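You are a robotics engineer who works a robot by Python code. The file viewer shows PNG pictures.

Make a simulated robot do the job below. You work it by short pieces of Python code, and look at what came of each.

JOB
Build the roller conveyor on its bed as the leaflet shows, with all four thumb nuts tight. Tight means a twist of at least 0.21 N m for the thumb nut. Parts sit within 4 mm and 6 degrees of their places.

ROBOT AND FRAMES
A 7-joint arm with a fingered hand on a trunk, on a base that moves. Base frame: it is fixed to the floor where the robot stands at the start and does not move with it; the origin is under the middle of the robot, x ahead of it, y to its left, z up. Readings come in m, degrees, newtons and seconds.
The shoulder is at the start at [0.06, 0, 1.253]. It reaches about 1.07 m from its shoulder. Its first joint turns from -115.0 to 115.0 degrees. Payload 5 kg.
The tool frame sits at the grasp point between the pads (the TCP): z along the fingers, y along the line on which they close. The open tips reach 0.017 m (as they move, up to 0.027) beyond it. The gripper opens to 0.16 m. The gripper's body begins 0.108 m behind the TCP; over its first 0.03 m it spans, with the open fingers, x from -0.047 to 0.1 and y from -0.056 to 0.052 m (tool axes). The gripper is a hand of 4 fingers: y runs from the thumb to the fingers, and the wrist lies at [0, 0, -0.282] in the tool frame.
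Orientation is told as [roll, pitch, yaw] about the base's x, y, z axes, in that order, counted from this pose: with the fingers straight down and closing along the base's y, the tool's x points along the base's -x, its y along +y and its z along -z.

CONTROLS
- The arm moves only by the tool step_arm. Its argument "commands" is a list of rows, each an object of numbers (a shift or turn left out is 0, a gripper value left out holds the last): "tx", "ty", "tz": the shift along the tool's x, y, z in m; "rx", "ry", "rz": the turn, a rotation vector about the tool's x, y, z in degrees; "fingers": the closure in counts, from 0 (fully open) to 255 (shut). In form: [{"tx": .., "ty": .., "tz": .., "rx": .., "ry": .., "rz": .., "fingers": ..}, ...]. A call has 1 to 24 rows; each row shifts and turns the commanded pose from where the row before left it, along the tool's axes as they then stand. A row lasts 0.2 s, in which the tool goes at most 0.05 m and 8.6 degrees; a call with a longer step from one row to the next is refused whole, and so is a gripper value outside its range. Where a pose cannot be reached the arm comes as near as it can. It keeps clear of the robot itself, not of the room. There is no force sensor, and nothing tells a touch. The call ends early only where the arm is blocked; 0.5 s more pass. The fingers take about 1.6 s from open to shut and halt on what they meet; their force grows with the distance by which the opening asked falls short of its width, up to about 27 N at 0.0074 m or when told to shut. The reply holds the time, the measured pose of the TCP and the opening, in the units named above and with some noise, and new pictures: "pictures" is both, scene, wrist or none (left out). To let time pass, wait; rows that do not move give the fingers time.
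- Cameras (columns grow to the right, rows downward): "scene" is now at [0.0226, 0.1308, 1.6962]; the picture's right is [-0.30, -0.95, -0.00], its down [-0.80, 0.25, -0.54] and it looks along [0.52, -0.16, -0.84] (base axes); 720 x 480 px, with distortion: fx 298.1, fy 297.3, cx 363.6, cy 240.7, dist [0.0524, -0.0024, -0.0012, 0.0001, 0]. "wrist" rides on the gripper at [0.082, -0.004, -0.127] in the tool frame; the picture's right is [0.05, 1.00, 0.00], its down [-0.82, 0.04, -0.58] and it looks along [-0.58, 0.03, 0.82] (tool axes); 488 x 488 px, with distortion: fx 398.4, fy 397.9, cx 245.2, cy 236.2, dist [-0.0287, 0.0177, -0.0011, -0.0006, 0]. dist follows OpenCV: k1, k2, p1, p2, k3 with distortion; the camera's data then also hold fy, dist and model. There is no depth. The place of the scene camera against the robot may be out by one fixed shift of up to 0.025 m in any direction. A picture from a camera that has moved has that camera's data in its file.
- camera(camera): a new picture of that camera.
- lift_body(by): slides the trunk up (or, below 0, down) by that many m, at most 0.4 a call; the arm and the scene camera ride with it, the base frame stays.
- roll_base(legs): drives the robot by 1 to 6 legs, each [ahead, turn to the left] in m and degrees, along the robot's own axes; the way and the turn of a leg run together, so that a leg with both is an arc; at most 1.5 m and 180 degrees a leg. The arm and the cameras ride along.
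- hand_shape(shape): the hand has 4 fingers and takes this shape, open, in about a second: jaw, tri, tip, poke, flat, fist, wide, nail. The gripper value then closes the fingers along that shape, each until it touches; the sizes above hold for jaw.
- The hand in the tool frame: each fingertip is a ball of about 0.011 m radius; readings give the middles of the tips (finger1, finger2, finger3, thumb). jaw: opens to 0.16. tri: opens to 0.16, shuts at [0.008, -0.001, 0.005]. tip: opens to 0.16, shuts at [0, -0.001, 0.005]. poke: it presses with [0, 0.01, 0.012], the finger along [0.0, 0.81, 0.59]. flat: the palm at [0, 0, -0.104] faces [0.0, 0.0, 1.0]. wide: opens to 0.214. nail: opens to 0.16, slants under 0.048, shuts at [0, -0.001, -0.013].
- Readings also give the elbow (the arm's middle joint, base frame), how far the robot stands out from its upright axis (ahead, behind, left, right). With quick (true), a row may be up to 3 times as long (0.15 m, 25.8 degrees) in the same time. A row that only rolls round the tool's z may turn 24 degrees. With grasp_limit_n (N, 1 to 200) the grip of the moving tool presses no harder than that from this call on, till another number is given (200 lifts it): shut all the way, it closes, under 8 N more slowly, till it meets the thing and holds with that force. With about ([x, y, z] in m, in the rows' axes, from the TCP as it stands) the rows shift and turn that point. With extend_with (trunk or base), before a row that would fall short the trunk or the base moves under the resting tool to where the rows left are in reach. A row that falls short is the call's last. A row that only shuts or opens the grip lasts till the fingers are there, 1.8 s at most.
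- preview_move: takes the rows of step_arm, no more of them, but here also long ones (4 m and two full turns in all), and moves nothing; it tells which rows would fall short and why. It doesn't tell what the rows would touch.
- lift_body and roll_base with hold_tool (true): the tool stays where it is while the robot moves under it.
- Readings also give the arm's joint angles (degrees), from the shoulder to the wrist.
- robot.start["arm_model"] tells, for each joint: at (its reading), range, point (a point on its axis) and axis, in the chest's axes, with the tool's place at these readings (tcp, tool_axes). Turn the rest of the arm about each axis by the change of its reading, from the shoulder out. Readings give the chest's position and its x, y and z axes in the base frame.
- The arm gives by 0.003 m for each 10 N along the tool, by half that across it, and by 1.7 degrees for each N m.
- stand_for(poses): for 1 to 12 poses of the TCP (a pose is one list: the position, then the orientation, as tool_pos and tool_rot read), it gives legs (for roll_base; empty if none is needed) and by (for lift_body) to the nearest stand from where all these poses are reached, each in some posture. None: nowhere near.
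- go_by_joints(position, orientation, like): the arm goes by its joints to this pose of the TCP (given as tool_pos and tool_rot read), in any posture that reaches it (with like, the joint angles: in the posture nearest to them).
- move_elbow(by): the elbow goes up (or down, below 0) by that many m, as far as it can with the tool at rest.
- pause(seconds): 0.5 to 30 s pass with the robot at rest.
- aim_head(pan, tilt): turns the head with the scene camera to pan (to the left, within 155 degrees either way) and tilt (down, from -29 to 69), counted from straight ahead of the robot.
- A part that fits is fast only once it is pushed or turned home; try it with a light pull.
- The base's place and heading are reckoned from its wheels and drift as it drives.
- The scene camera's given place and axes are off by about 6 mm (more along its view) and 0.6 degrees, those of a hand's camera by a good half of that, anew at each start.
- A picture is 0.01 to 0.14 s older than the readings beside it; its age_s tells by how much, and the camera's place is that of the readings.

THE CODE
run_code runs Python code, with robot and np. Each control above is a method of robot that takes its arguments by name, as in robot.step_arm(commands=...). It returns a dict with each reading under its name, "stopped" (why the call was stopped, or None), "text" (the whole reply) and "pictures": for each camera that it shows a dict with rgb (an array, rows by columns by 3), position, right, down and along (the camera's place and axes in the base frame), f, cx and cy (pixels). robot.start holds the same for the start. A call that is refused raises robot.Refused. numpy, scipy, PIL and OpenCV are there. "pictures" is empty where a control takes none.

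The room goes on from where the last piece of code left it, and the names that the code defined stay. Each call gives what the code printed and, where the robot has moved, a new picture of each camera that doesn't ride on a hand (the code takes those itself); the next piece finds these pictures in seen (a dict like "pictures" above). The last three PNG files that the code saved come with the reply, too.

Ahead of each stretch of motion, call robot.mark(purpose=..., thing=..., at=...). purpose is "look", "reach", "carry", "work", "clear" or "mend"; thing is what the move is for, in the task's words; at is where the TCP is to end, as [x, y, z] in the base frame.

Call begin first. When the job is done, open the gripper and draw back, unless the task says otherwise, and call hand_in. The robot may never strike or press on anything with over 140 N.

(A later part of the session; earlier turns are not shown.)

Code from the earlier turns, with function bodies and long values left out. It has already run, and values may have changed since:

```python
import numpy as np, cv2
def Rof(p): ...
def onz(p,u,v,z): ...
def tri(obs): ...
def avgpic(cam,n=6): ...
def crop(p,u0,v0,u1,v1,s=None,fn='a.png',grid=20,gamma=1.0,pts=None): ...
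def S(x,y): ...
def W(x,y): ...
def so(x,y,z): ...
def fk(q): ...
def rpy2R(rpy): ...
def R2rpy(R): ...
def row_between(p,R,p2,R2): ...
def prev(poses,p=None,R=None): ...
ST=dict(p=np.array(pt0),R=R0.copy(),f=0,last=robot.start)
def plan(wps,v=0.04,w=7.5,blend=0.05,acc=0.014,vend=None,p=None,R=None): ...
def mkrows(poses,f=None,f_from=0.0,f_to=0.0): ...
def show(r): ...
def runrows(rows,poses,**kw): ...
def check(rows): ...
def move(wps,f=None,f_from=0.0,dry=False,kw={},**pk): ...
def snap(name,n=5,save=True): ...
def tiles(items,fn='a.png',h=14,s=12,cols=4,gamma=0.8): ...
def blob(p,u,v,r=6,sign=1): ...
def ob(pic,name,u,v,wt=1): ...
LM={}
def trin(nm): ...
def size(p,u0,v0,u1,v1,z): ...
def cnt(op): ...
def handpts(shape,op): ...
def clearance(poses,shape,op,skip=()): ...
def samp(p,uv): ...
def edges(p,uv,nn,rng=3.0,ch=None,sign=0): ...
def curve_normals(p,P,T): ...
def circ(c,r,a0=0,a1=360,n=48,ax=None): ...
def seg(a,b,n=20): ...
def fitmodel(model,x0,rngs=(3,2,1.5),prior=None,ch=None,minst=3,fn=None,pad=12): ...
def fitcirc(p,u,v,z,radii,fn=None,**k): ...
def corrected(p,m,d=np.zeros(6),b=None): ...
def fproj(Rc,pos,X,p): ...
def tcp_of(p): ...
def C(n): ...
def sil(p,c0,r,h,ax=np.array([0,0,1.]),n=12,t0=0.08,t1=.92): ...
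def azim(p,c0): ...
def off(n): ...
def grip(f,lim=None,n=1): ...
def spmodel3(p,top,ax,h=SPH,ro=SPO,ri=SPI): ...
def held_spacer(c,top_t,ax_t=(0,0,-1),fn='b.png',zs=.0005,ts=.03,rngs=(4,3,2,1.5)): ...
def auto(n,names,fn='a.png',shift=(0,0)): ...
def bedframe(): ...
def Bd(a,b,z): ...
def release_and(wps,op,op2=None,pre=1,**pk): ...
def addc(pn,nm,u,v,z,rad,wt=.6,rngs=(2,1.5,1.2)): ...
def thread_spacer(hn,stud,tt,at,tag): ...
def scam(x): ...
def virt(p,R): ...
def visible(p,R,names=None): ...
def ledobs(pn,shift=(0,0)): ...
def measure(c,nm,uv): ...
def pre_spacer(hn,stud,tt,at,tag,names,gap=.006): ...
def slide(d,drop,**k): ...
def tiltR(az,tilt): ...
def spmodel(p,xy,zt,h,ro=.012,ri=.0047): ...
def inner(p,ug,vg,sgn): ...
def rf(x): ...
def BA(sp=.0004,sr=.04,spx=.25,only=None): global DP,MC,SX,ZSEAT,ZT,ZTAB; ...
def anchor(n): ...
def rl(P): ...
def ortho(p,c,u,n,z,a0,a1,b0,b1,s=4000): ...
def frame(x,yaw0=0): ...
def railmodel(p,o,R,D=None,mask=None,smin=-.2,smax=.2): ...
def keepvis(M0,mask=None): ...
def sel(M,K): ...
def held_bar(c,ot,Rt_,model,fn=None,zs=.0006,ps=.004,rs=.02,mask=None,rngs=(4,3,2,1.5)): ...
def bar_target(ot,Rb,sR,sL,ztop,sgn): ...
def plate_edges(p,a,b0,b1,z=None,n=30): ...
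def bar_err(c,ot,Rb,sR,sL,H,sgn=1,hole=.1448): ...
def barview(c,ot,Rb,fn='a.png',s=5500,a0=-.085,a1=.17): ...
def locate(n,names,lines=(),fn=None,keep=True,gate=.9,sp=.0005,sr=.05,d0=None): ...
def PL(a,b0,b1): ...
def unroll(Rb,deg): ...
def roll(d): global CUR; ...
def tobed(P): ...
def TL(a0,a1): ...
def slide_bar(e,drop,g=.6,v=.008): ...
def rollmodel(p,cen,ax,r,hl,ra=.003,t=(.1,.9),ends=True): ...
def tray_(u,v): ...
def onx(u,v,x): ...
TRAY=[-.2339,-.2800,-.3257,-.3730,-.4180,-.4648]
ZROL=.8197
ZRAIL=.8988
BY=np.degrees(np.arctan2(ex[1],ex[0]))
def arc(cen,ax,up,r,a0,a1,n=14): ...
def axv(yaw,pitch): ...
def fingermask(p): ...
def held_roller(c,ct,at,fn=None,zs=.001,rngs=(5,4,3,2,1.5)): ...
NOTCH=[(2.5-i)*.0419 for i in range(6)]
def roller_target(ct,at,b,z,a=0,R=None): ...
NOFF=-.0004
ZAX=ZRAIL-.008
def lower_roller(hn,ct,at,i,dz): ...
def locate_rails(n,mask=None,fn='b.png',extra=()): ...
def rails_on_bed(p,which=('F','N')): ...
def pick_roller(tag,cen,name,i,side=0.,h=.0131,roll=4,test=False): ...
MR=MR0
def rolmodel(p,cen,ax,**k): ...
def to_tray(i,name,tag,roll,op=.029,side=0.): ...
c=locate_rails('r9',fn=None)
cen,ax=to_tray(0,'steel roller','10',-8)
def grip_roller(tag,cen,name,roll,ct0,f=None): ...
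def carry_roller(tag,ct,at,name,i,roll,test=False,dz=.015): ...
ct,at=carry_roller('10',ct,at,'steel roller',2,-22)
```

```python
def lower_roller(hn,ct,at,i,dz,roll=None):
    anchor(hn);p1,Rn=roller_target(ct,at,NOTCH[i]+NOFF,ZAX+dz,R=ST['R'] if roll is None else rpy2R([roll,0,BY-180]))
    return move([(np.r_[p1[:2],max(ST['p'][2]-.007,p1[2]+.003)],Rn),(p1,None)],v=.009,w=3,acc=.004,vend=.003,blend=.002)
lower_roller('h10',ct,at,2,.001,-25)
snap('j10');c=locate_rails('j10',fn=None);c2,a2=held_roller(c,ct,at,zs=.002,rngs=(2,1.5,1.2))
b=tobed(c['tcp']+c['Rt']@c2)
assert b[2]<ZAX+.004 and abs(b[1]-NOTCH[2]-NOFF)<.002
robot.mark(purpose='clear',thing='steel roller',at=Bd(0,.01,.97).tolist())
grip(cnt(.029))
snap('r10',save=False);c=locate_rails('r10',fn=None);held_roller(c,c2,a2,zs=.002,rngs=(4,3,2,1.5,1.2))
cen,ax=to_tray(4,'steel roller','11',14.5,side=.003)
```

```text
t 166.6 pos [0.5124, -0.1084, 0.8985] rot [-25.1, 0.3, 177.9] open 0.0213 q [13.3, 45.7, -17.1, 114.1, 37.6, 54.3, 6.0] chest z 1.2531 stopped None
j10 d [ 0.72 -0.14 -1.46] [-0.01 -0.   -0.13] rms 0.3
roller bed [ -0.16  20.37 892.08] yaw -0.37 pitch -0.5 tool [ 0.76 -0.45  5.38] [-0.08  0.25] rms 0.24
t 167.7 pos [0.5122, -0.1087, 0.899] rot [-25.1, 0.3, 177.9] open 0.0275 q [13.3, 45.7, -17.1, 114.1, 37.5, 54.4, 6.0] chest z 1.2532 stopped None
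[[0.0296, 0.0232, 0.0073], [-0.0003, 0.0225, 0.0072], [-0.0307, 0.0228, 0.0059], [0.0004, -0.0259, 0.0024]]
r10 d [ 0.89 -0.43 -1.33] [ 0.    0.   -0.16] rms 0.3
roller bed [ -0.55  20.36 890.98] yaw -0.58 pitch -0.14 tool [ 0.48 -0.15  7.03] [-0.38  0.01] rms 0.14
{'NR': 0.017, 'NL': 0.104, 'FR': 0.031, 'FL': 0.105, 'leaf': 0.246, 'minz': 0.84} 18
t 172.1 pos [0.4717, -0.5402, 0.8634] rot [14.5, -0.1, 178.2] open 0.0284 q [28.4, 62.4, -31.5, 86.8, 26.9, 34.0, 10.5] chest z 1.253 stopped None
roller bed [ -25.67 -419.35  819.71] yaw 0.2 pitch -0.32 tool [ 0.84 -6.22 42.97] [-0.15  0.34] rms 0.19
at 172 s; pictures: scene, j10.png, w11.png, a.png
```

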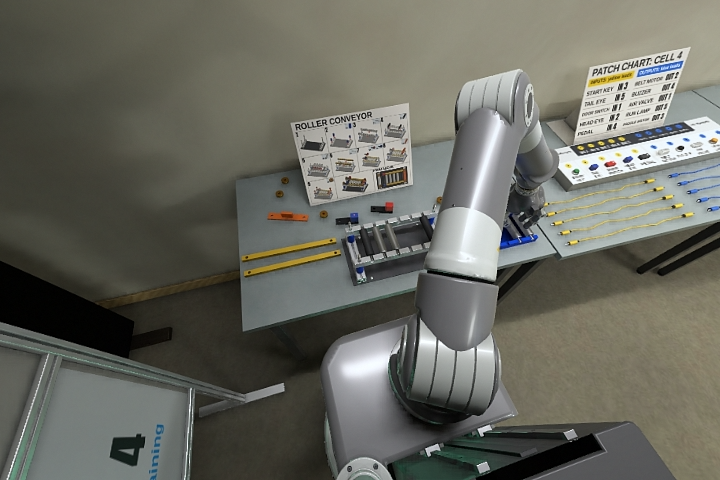

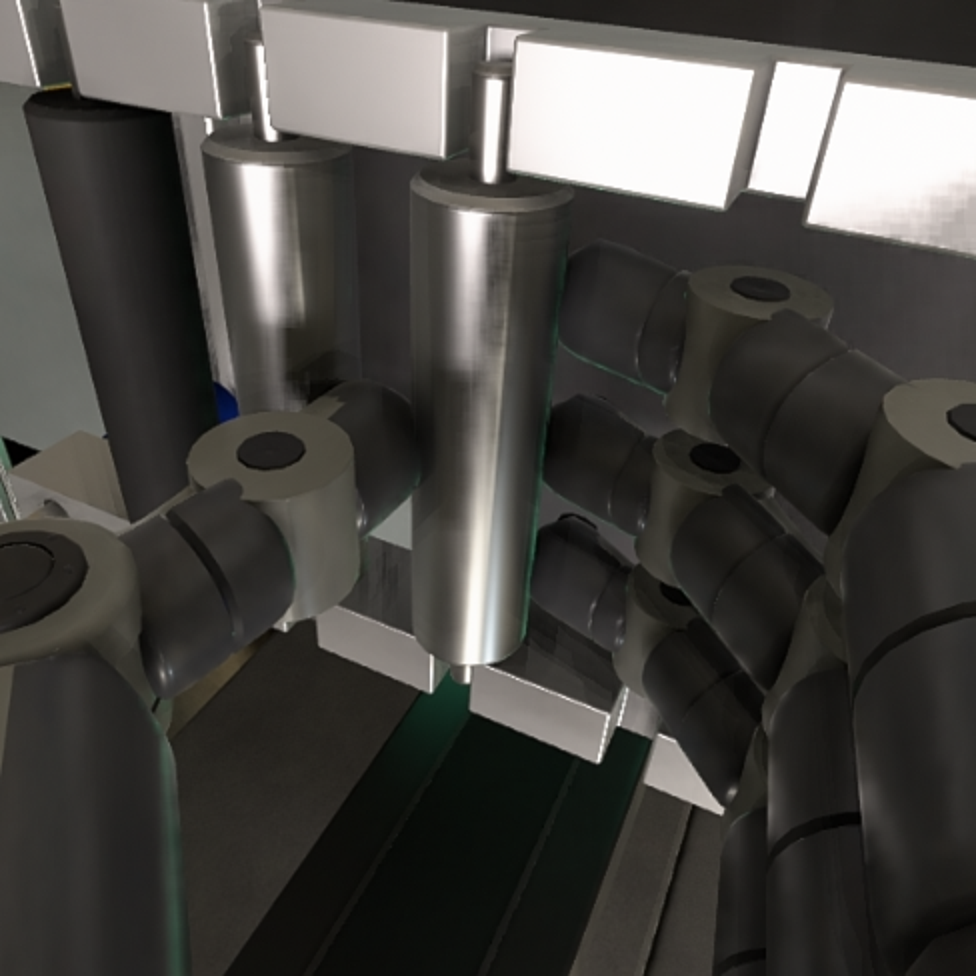

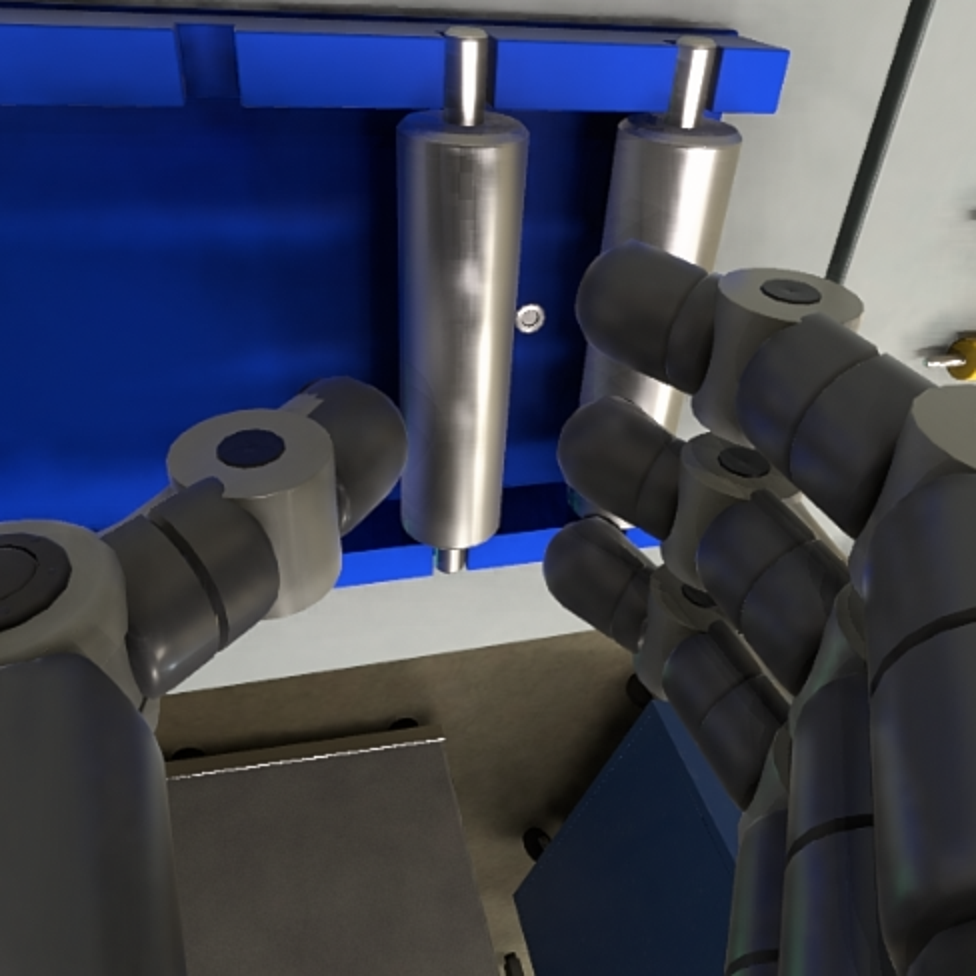

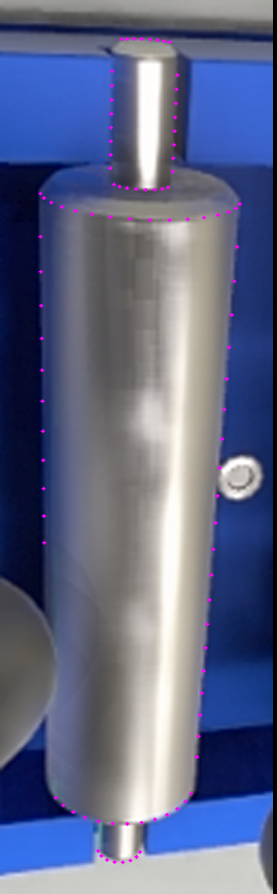

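```python
ct,at=grip_roller('11',cen,'steel roller',14.5,[0,.0007,.0076])
ct,at=carry_roller('11',ct,at,'steel roller',3,-19)
```

```text
t 173.4 pos [0.4714, -0.5423, 0.8289] rot [14.6, 0.0, 177.8] open 0.0284 q [29.6, 66.3, -30.1, 84.4, 28.5, 32.0, 11.4] chest z 1.253 stopped None
t 174.3 pos [0.4717, -0.541, 0.8282] rot [14.6, 0.0, 177.8] open 0.022 q [29.6, 66.4, -30.1, 84.4, 28.5, 31.9, 11.4] chest z 1.2522 stopped None
[[0.0303, 0.0211, 0.0064], [0.0003, 0.021, 0.0065], [-0.0293, 0.0214, 0.0057], [-0.0007, -0.0229, 0.0044]]
roller bed [ -26.24 -419.76  819.64] yaw 0.15 pitch 0.04 tool [0.37 0.44 8.51] [0.31 0.1 ] rms 0.18
{'NR': 0.025, 'NL': 0.141, 'FR': 0.033, 'FL': 0.141, 'leaf': 0.258, 'minz': 0.808} 22 over studs z 0.9794999999999999
t 179.2 pos [0.5143, -0.1499, 0.923] rot [-18.9, 0.1, 177.6] open 0.0215 q [10.3, 42.3, -22.6, 113.6, 32.5, 54.0, 10.5] chest z 1.2519 stopped None
h11 d [0.82 0.53 0.13] [-0.    0.   -0.13] rms 0.32
roller bed [  1.68 -21.91 914.82] yaw -0.54 pitch -0.04 tool [0.43 0.5  8.87] [-0.01  0.01] rms 0.22
at 179 s; pictures: scene, c.png, b.png, a.png
```

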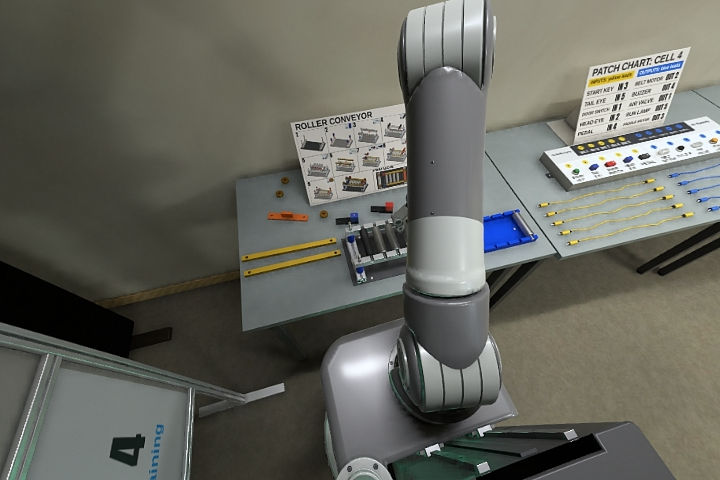

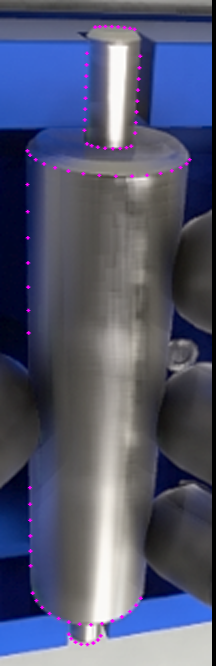

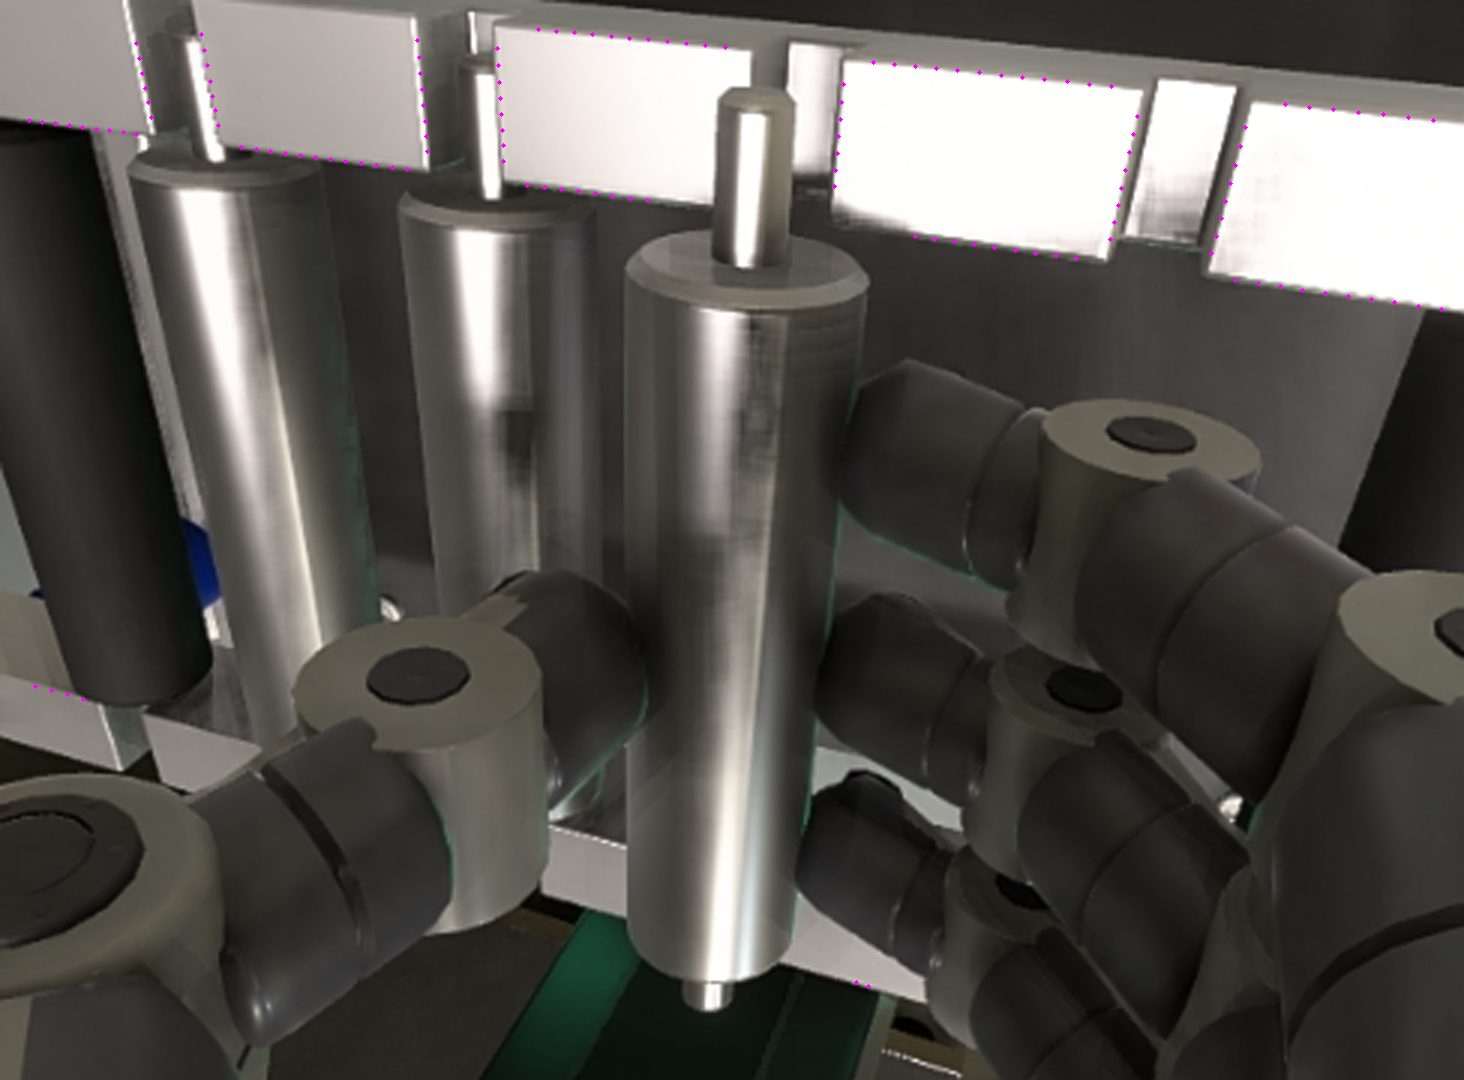

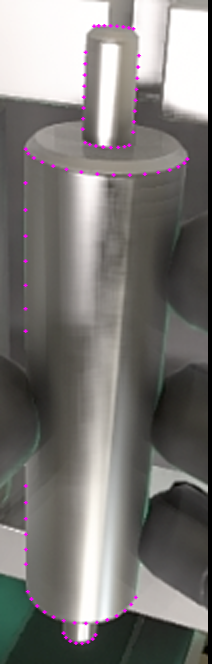

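```python
lower_roller('h11',ct,at,3,.0012,-20)
snap('j11');c=locate_rails('j11',fn=None);c2,a2=held_roller(c,ct,at,zs=.002,rngs=(2,1.5,1.2))
b=tobed(c['tcp']+c['Rt']@c2)
assert b[2]<ZAX+.004 and abs(b[1]-NOTCH[3]-NOFF)<.002
robot.mark(purpose='clear',thing='steel roller',at=Bd(0,-.03,.97).tolist())
grip(cnt(.029))
snap('r11',save=False);c=locate_rails('r11',fn=None);held_roller(c,c2,a2,zs=.002,rngs=(4,3,2,1.5,1.2))
cen,ax=to_tray(5,'steel roller','12',4)
```

```text
t 180.9 pos [0.5116, -0.1497, 0.9013] rot [-20.2, -0.2, 178.0] open 0.0215 q [12.4, 45.4, -20.7, 112.5, 34.5, 53.3, 7.9] chest z 1.2519 stopped None
j11 d [ 0.09  0.54 -0.62] [-0.   -0.01 -0.15] rms 0.4
roller bed [  0.05 -21.19 892.53] yaw -0.12 pitch -0.38 tool [0.83 0.46 8.33] [0.13 0.49] rms 0.39
t 181.9 pos [0.5117, -0.1499, 0.9013] rot [-20.2, -0.2, 178.0] open 0.0269 q [12.4, 45.5, -20.7, 112.5, 34.5, 53.3, 7.9] chest z 1.2519 stopped None
[[0.0299, 0.024, 0.0058], [-0.0001, 0.0239, 0.007], [-0.0297, 0.0237, 0.0065], [-0.0004, -0.0244, 0.0038]]
r11 d [ 0.4   0.44 -0.49] [-0.   -0.01 -0.13] rms 0.35
roller bed [ -0.06 -20.88 890.71] yaw -0.03 pitch -0.01 tool [ 0.58  0.57 10.05] [0.08 0.13] rms 0.36
{'NR': 0.018, 'NL': 0.141, 'FR': 0.028, 'FL': 0.141, 'leaf': 0.25, 'minz': 0.844} 18
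t 186.4 pos [0.4701, -0.5884, 0.861] rot [3.7, -0.2, 178.0] open 0.0297 q [38.9, 70.4, -31.2, 65.6, 20.2, 58.4, 2.2] chest z 1.2524 stopped None
roller bed [ -25.66 -466.31  819.68] yaw -0.09 pitch -0.46 tool [ 0.96 -0.8  41.01] [-0.2   0.59] rms 0.29
at 186 s; pictures: scene, j11.png, w12.png, a.png
```

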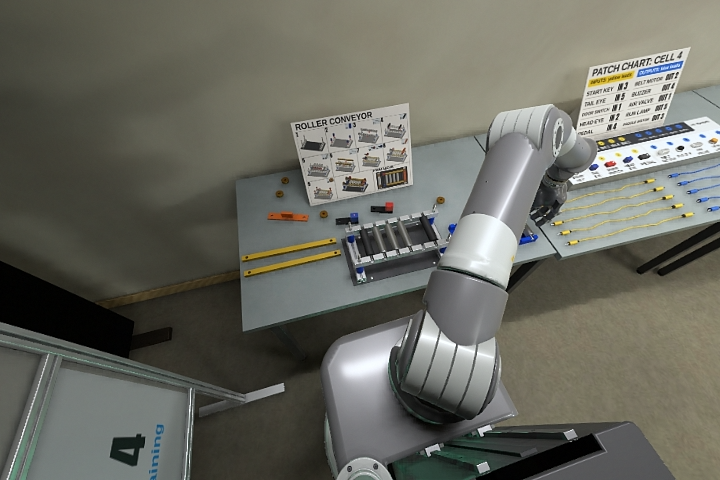

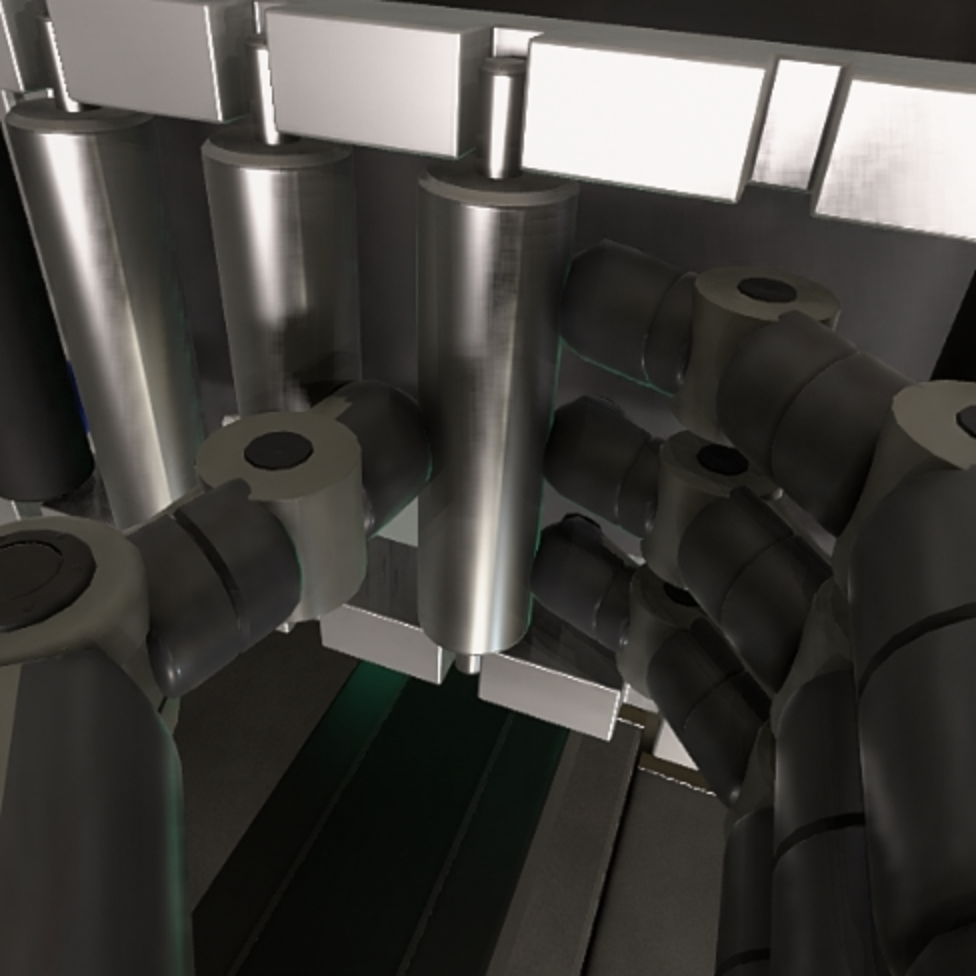

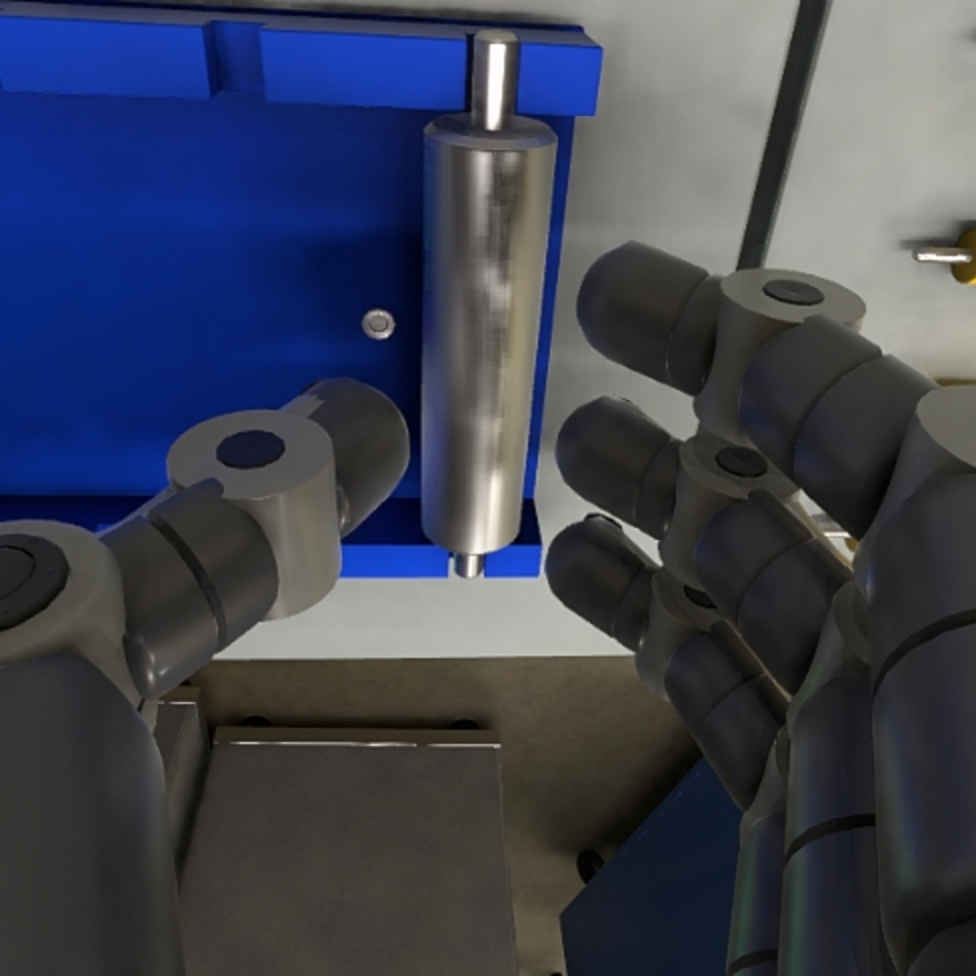

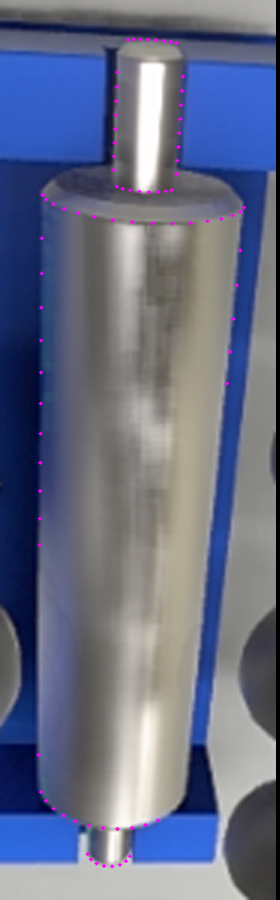

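```python
ct,at=grip_roller('12',cen,'steel roller',4,[0,-.0006,.0086])
ct,at=carry_roller('12',ct,at,'steel roller',4,3.5,dz=.019)
```

```text
t 187.8 pos [0.4709, -0.5907, 0.8297] rot [3.7, -0.2, 178.0] open 0.0297 q [39.9, 74.0, -30.4, 62.9, 21.2, 56.9, 3.0] chest z 1.2524 stopped None
t 189.1 pos [0.4711, -0.5902, 0.8298] rot [3.7, -0.2, 178.1] open 0.0217 q [39.9, 74.0, -30.4, 63.0, 21.2, 56.8, 3.0] chest z 1.2524 stopped None
[[0.0302, 0.0202, 0.0062], [0.0001, 0.0194, 0.0061], [-0.0304, 0.0194, 0.0063], [-0.0004, -0.0235, 0.003]]
roller bed [ -25.54 -466.25  820.63] yaw -0.03 pitch -1.03 tool [ 0.7  -0.67  8.09] [-0.26  1.16] rms 0.36
{'NR': 0.028, 'NL': 0.159, 'FR': 0.033, 'FL': 0.159, 'leaf': 0.264, 'minz': 0.813} 22 over studs z 0.975
t 193.9 pos [0.5104, -0.189, 0.9274] rot [3.4, -1.0, 178.0] open 0.0212 q [-7.5, 41.2, -33.9, 118.4, 27.8, 35.8, 30.4] chest z 1.2541 stopped None
h12 d [ 0.81  0.27 -0.72] [-0.    0.    0.04] rms 0.31
roller bed [ -1.13 -62.84 916.54] yaw -0.16 pitch 1.0 tool [-0.13 -0.66 10.71] [-0.28  0.04] rms 0.19
at 194 s; pictures: scene, c.png, b.png, a.png
```

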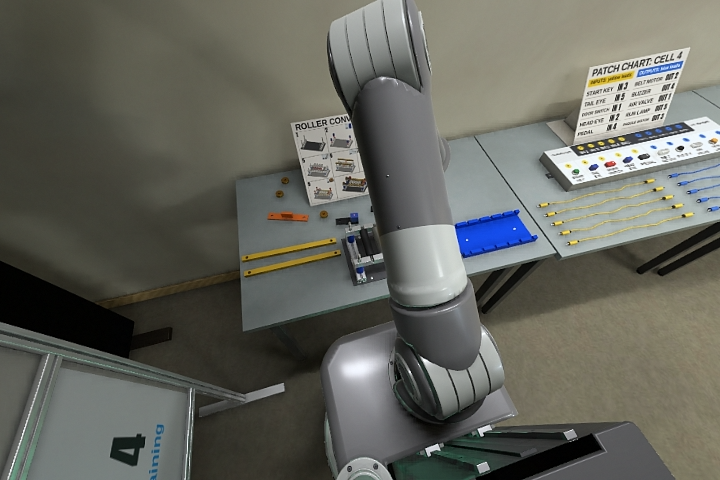

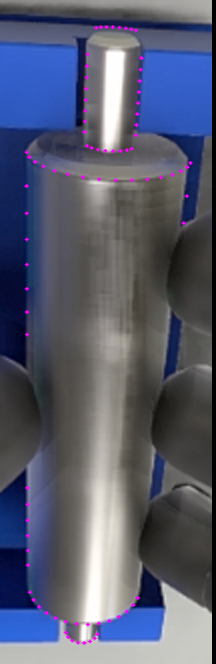

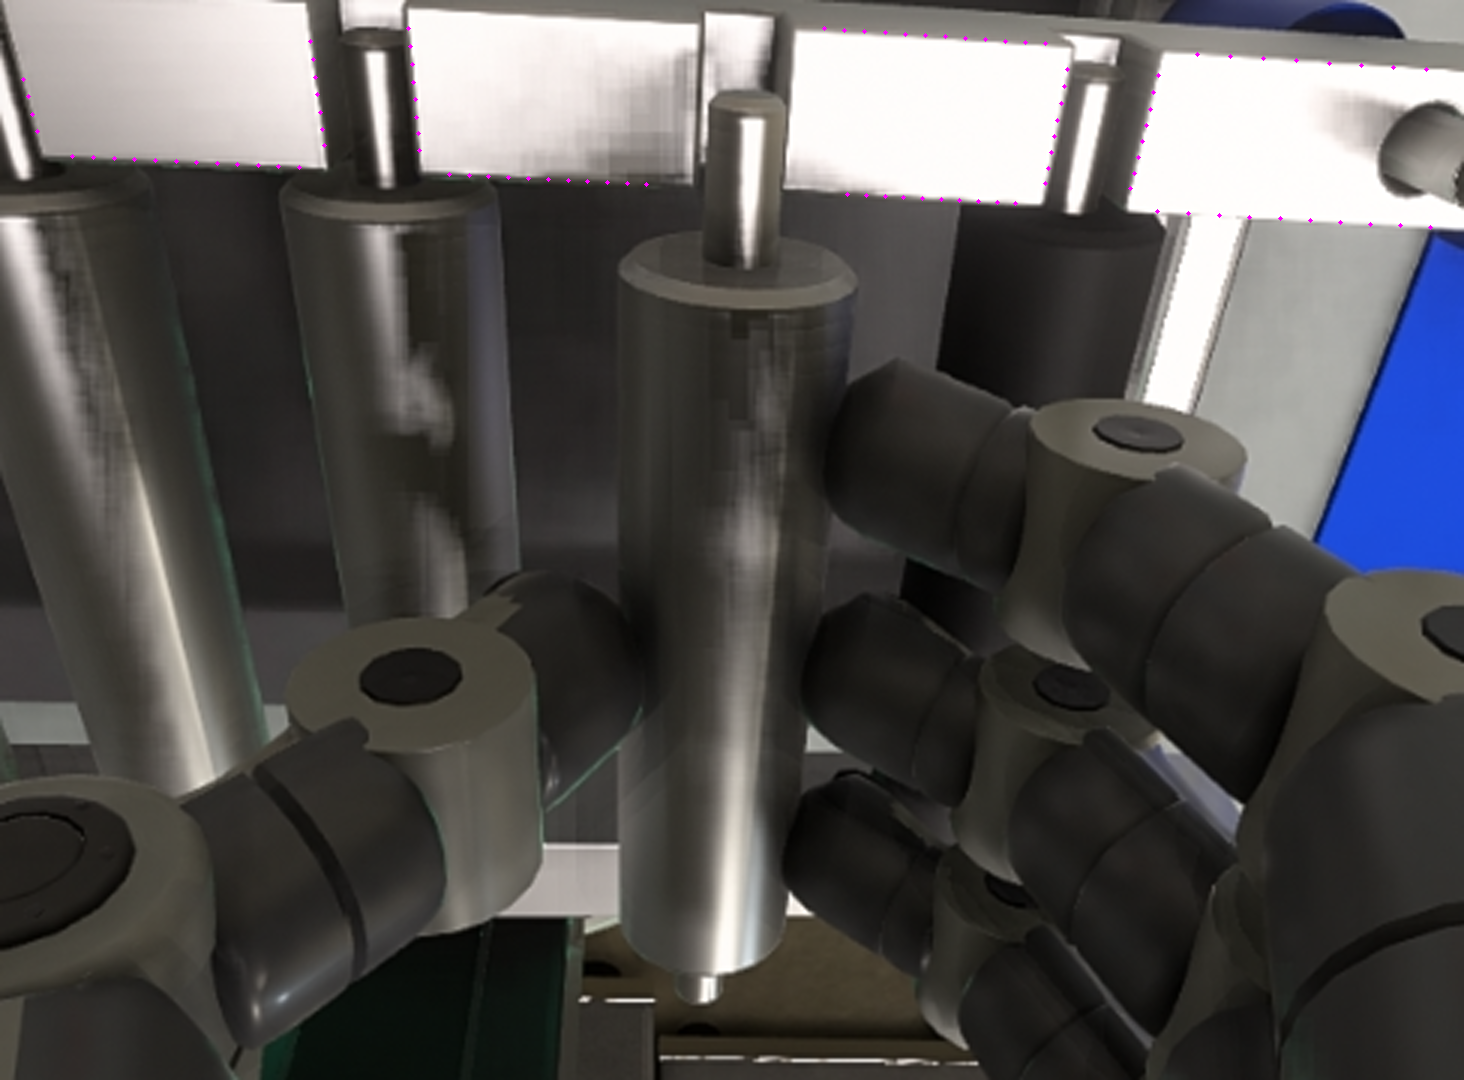

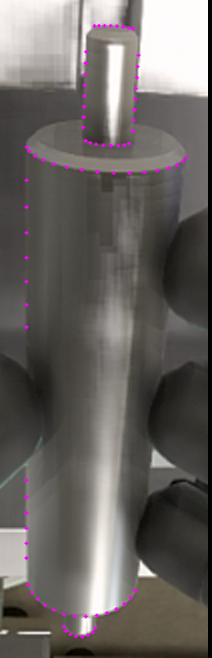

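```python
lower_roller('h12',ct,at,4,.0088)
snap('j12',save=False);c=locate_rails('j12',fn=None);c2,a2=held_roller(c,ct,at,zs=.002,rngs=(2,1.5,1.2))
b=tobed(c['tcp']+c['Rt']@c2)
assert b[2]<ZAX+.012 and abs(b[1]-NOTCH[4]-NOFF)<.0015 and abs(b[0])<.0015
robot.mark(purpose='clear',thing='steel roller',at=Bd(0,-.063,.97).tolist())
grip(cnt(.026))
snap('r12');c=locate_rails('r12',fn=None);held_roller(c,c['Rt'].T@(Bd(b[0],b[1],ZAX)-c['tcp']),a2,zs=.003,rngs=(4,3,2,1.5,1.2),fn='a.png')
```

```text
t 195.2 pos [0.5121, -0.19, 0.9127] rot [3.7, -0.2, 178.0] open 0.0212 q [-5.8, 42.6, -31.7, 118.6, 30.7, 32.6, 29.5] chest z 1.2541 stopped None
j12 d [ 1.23 -0.05 -1.12] [-0.   -0.03  0.02] rms 0.46
roller bed [  0.33 -63.43 900.25] yaw -0.16 pitch 0.31 tool [-0.29 -0.62 11.  ] [-0.22 -0.12] rms 0.16
t 195.9 pos [0.5123, -0.1896, 0.9125] rot [3.6, -0.2, 178.0] open 0.024 q [-5.8, 42.6, -31.7, 118.5, 30.8, 32.6, 29.5] chest z 1.2541 stopped None
[[0.0302, 0.0208, 0.0063], [-0.0003, 0.021, 0.0062], [-0.0298, 0.0214, 0.0062], [-0.0008, -0.023, 0.0025]]
r12 d [ 0.87  0.05 -1.3 ] [ 0.   -0.01  0.01] rms 0.48
roller bed [ -0.   -63.16 890.41] yaw 0.65 pitch 0.44 tool [-0.83 -1.2  20.6 ] [ 0.62 -0.22] rms 0.53
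at 196 s; pictures: scene, r12.png, a.png
```

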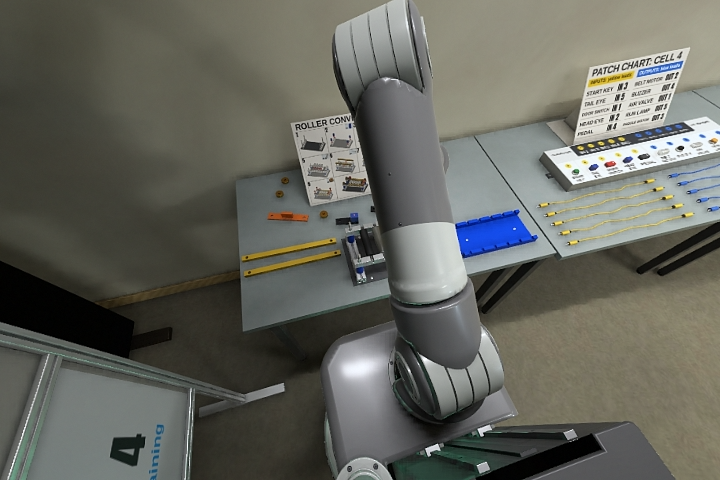

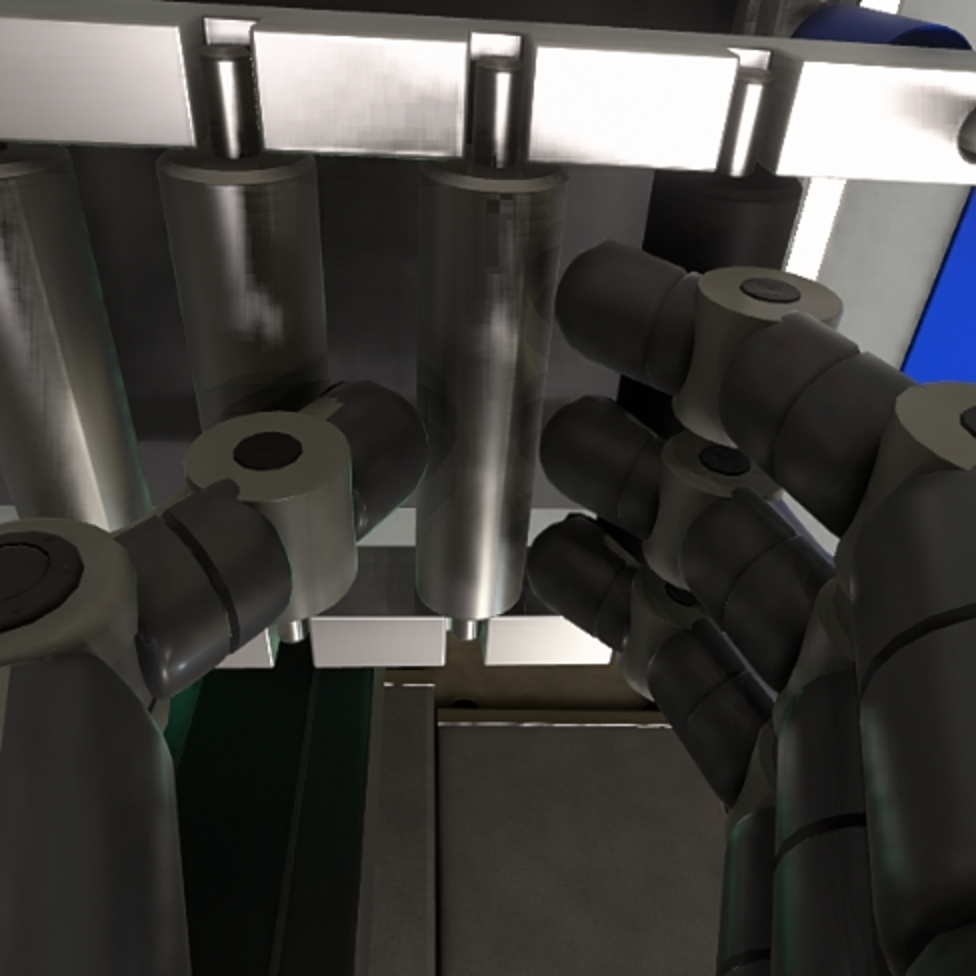

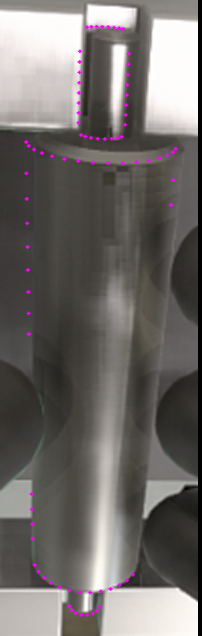

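```python
zy=LM['y1R'][2];print(zy-ZTAB,LM['y1R'],LM['y2R'])
def stripmodel(p,o,R,D=None):
    D=D or SD;u,n,a=R.T;P=lambda s,t:o+s*u+t*n;M=[]
    for t in(-D['w'],D['w']):M.append((p,*seg(P(-D['L']+.002,t),P(D['L']-.002,t),90)))
    for s in(-D['L'],D['L']):M.append((p,*seg(P(s,-.007),P(s,.007),10)))
    for s in(-D['hole'],D['hole']):M.append((p,*circ(P(s,0),D['hr'],n=20,ax=a)))
    return M
SD=dict(w=.0089,L=.161,hole=.1448,hr=.0049)
YCH=[.5,.3,-.8]
c=C('m1');S_={}
for nm,ya_ in(('y2R',-92.1),('y1R',-93.4)):
    h=LM[nm];u=axv(np.radians(ya_),0);x0=np.r_[h[:2]-.1448*u[:2],np.radians(ya_)];K=keepvis(stripmodel(c,*frame(np.r_[x0[:2],zy,x0[2],0,0])),cv2.dilate(MR,np.ones((9,9),np.uint8))*(nm=='y1R'))
    x,rms=fitmodel(lambda x:sel(stripmodel(c,*frame(np.r_[x[:2],zy,x[2],0,0]),D=dict(SD,w=x[3],L=x[4])),K),np.r_[x0,.0089,.161],ch=YCH,rngs=(4,3,2));print(nm,x,np.degrees(x[2]),rms);S_[nm]=x
x=S_['y1R'];Rs_=rpy2R([3.3,0,-93.4]);hv=np.r_[LM['y1R'][:2]-.1448*axv(np.radians(-93.4),0)[:2],.872];print(hv)
wp=[(np.r_[ST['p'][:2],.972],None),(np.r_[hv[:2]+[-.02,-.08],.972],rpy2R([3.3,0,-100])),(hv+[0,0,.02],Rs_),(hv,None)]
bl=[.035,.06,.01];print(clearance(plan(wp,blend=bl),'jaw',.03))
robot.mark(purpose='reach',thing='yellow strip',at=[*hv[:2].round(4),.816])
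move(wp,blend=bl,v=.045,f=cnt(.031),f_from=.3,vend=.006)
snap('w13');
```

```text
0.012250203226138345 [0.6126 0.0819 0.8134] [0.5593 0.0787 0.8133]
y2R [ 0.5647  0.2235 -1.6084  0.0089  0.1617] -92.15249697915074 0.071251823939922
y1R [ 0.6256  0.2959 -1.6313  0.0089  0.2309] -93.46670507107807 0.05651055150447983
[0.6212 0.2265 0.872 ]
{'NR': 0.041, 'NL': 0.073, 'FR': 0.041, 'FL': 0.014, 'leaf': 0.175, 'minz': 0.853}
t 200.5 pos [0.621, 0.2259, 0.872] rot [3.1, -0.2, -93.5] open 0.031 q [-32.8, 52.0, -11.9, 96.4, 6.4, 35.4, 6.7] chest z 1.2542 stopped None
at 201 s; pictures: scene, w13.png
```

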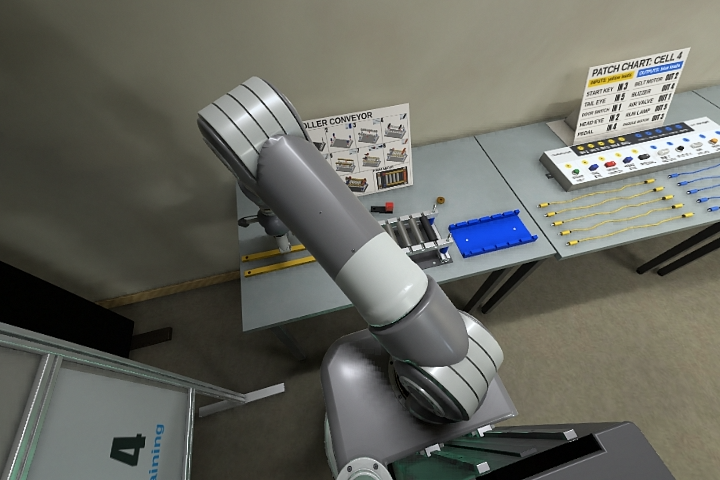

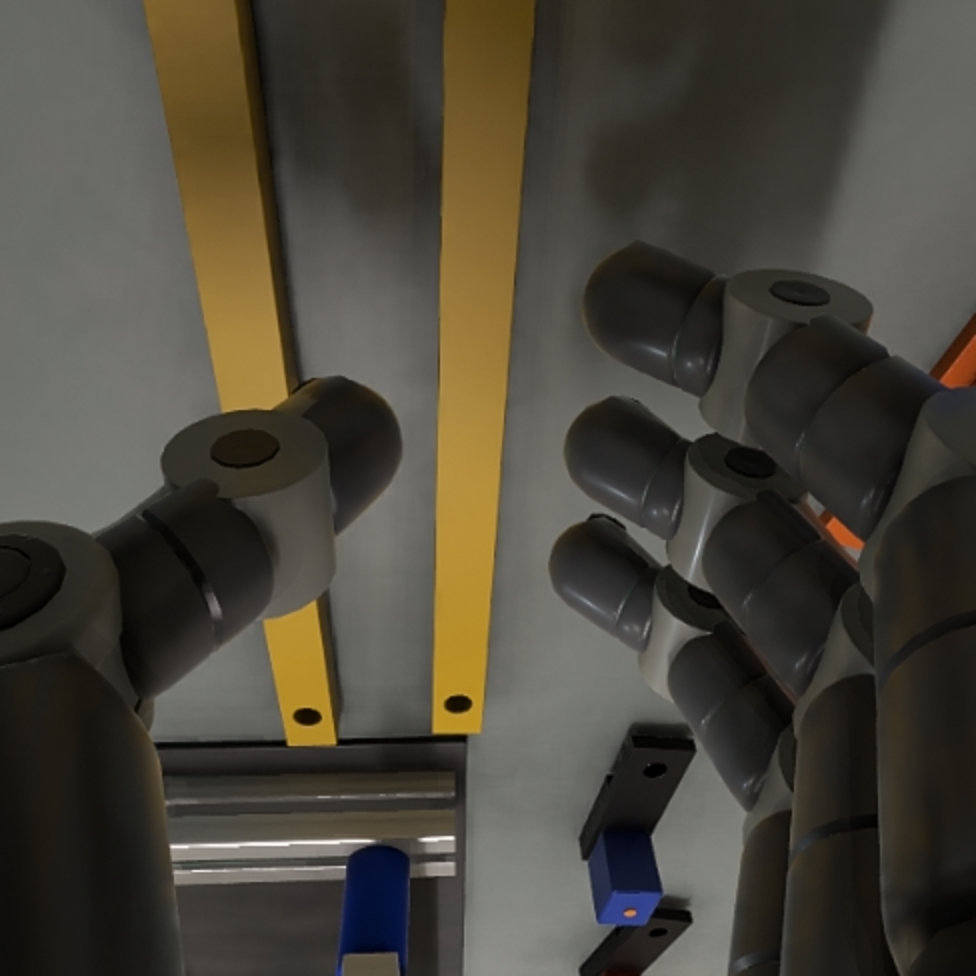

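```python
SD=dict(w=.0089,L=.1615,hole=.1448,hr=.0049)
c=locate('w13',['y1R','y2R','blH','led','rdH'])
def smodel(p,o,R):return [m+(YCH,) for m in stripmodel(p,o,R)]
x0=np.r_[hv[:2],np.radians(-93.4)];K=keepvis(smodel(c,*frame(np.r_[x0[:2],zy,x0[2],0,0])))
x,rms=fitmodel(lambda x:sel([m+(YCH,) for m in stripmodel(c,*frame(np.r_[x[:2],zy,x[2],0,0]),D=dict(SD,w=x[3]))],K),np.r_[x0,.0089],rngs=(4,3,2));print(x[:2],np.degrees(x[2]),x[3]*1e3,rms)
anchor('w13');Rs_=rpy2R([3.3,0,np.degrees(x[2])]);tg=np.r_[x[:2],ZTAB+.0152]+Rs_@[0,.001,0]
robot.mark(purpose='reach',thing='yellow strip',at=tg.tolist())
move([(tg+[0,0,.02],Rs_),(tg,None)],v=.018,acc=.006,vend=.003,blend=.008)
snap('k13',save=False);print(ST['last']['fingertips'],ST['p'])
grip(255,200)
snap('g13');
o_,R_=frame(np.r_[x[:2],zy,x[2],0,0])
for n in('k13','g13'):
    c=C(n);ot,Rb=held_bar(c,c['Rt'].T@(o_-c['tcp']),c['Rt'].T@R_,smodel,rngs=(6,4,3,2,1.5),rs=.002,zs=.001,ps=.002,fn='a.png')
```

```text
w13 tcp [0.6206 0.2269 0.8725] [  3.01  -0.15 -93.55] d [ 0.17 -0.12 -0.24] [0.01 0.01 0.01] {'y1R': [-0.0, 0.0], 'y2R': [0.2, 0.1], 'blH': [-0.2, -0.3], 'led': [-0.0, 0.0], 'rdH': [-0.1, -0.3]} []
[0.6217 0.2263] -93.5829899935325 8.93478935833352 0.08752878644065828
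t 202.5 pos [0.6234, 0.2246, 0.8195] rot [3.2, 0.2, -93.5] open 0.0319 q [-31.1, 58.3, -10.0, 93.7, 8.4, 30.6, 7.0] chest z 1.2532 stopped None
[[0.03, 0.0262, 0.006], [-0.0009, 0.0264, 0.0064], [-0.0297, 0.0266, 0.0062], [-0.0001, -0.0281, 0.0037]] [0.6227 0.2263 0.8164]
t 204.2 pos [0.623, 0.2258, 0.8194] rot [3.3, 0.2, -93.5] open 0.0162 q [-31.1, 58.3, -10.0, 93.8, 8.5, 30.3, 7.2] chest z 1.253 stopped None
[[0.0296, 0.0144, 0.0063], [-0.0005, 0.014, 0.0051], [-0.0302, 0.014, 0.006], [-0.0003, -0.0206, 0.003]]
world [0.6218 0.2257 0.8131] ypr [-93.5    0.01  -0.  ] tool [ 0.3  -1.72  6.23] axis in tool [-0.06 -0.09] roll 3.27 rms 0.08
world [0.6217 0.226  0.8133] ypr [-93.59   0.03  -0.  ] tool [-0.05 -2.37  5.46] axis in tool [-0.06 -0.21] roll 3.34 rms 0.12
at 204 s; pictures: scene, g13.png, a.png
```

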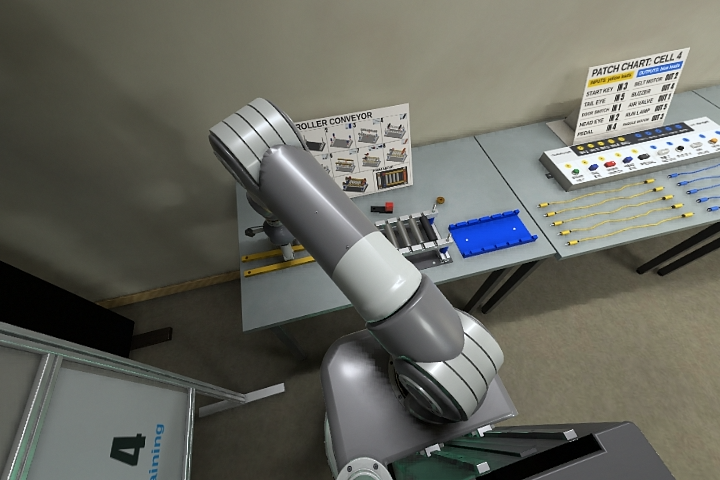

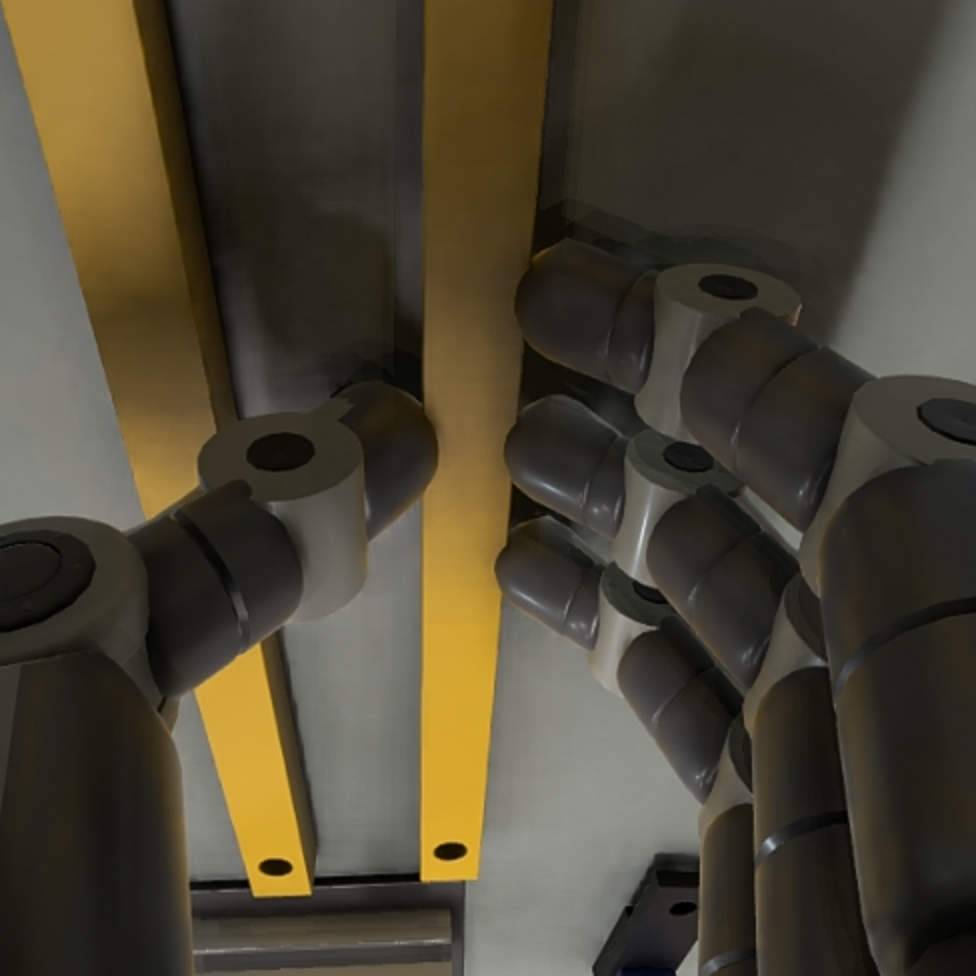

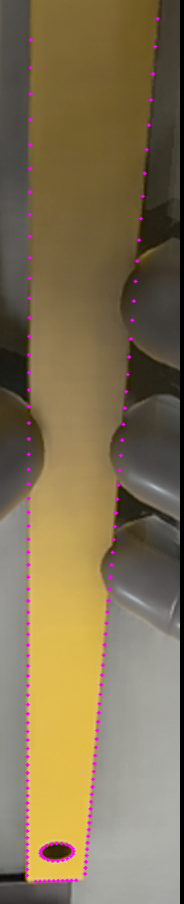

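```python
robot.mark(purpose='carry',thing='yellow strip',at=Bd(.061,0,.917).tolist())
move([(ST['p']+[0,0,.016],None)],v=.008,acc=.004)
print(ST['last']['fingertips'])
snap('l13');c=C('l13');o2,R2=held_bar(c,ot,Rb,smodel,rngs=(6,4,3,2,1.5),rs=.002,zs=.002,ps=.01,fn='a.png')
```

```text
t 205.4 pos [0.6228, 0.2242, 0.8322] rot [3.7, 0.2, -93.5] open 0.0157 q [-31.5, 56.5, -10.4, 95.1, 8.2, 30.6, 7.2] chest z 1.2534 stopped None
[[0.0296, 0.0144, 0.0063], [-0.0005, 0.014, 0.0051], [-0.0302, 0.014, 0.006], [-0.0003, -0.0206, 0.003]]
world [0.6207 0.2251 0.8257] ypr [-93.58   0.16   0.38] tool [-0.52 -2.29  5.92] axis in tool [-0.07 -0.06] roll 3.34 rms 0.09
at 205 s; pictures: scene, l13.png, a.png
```

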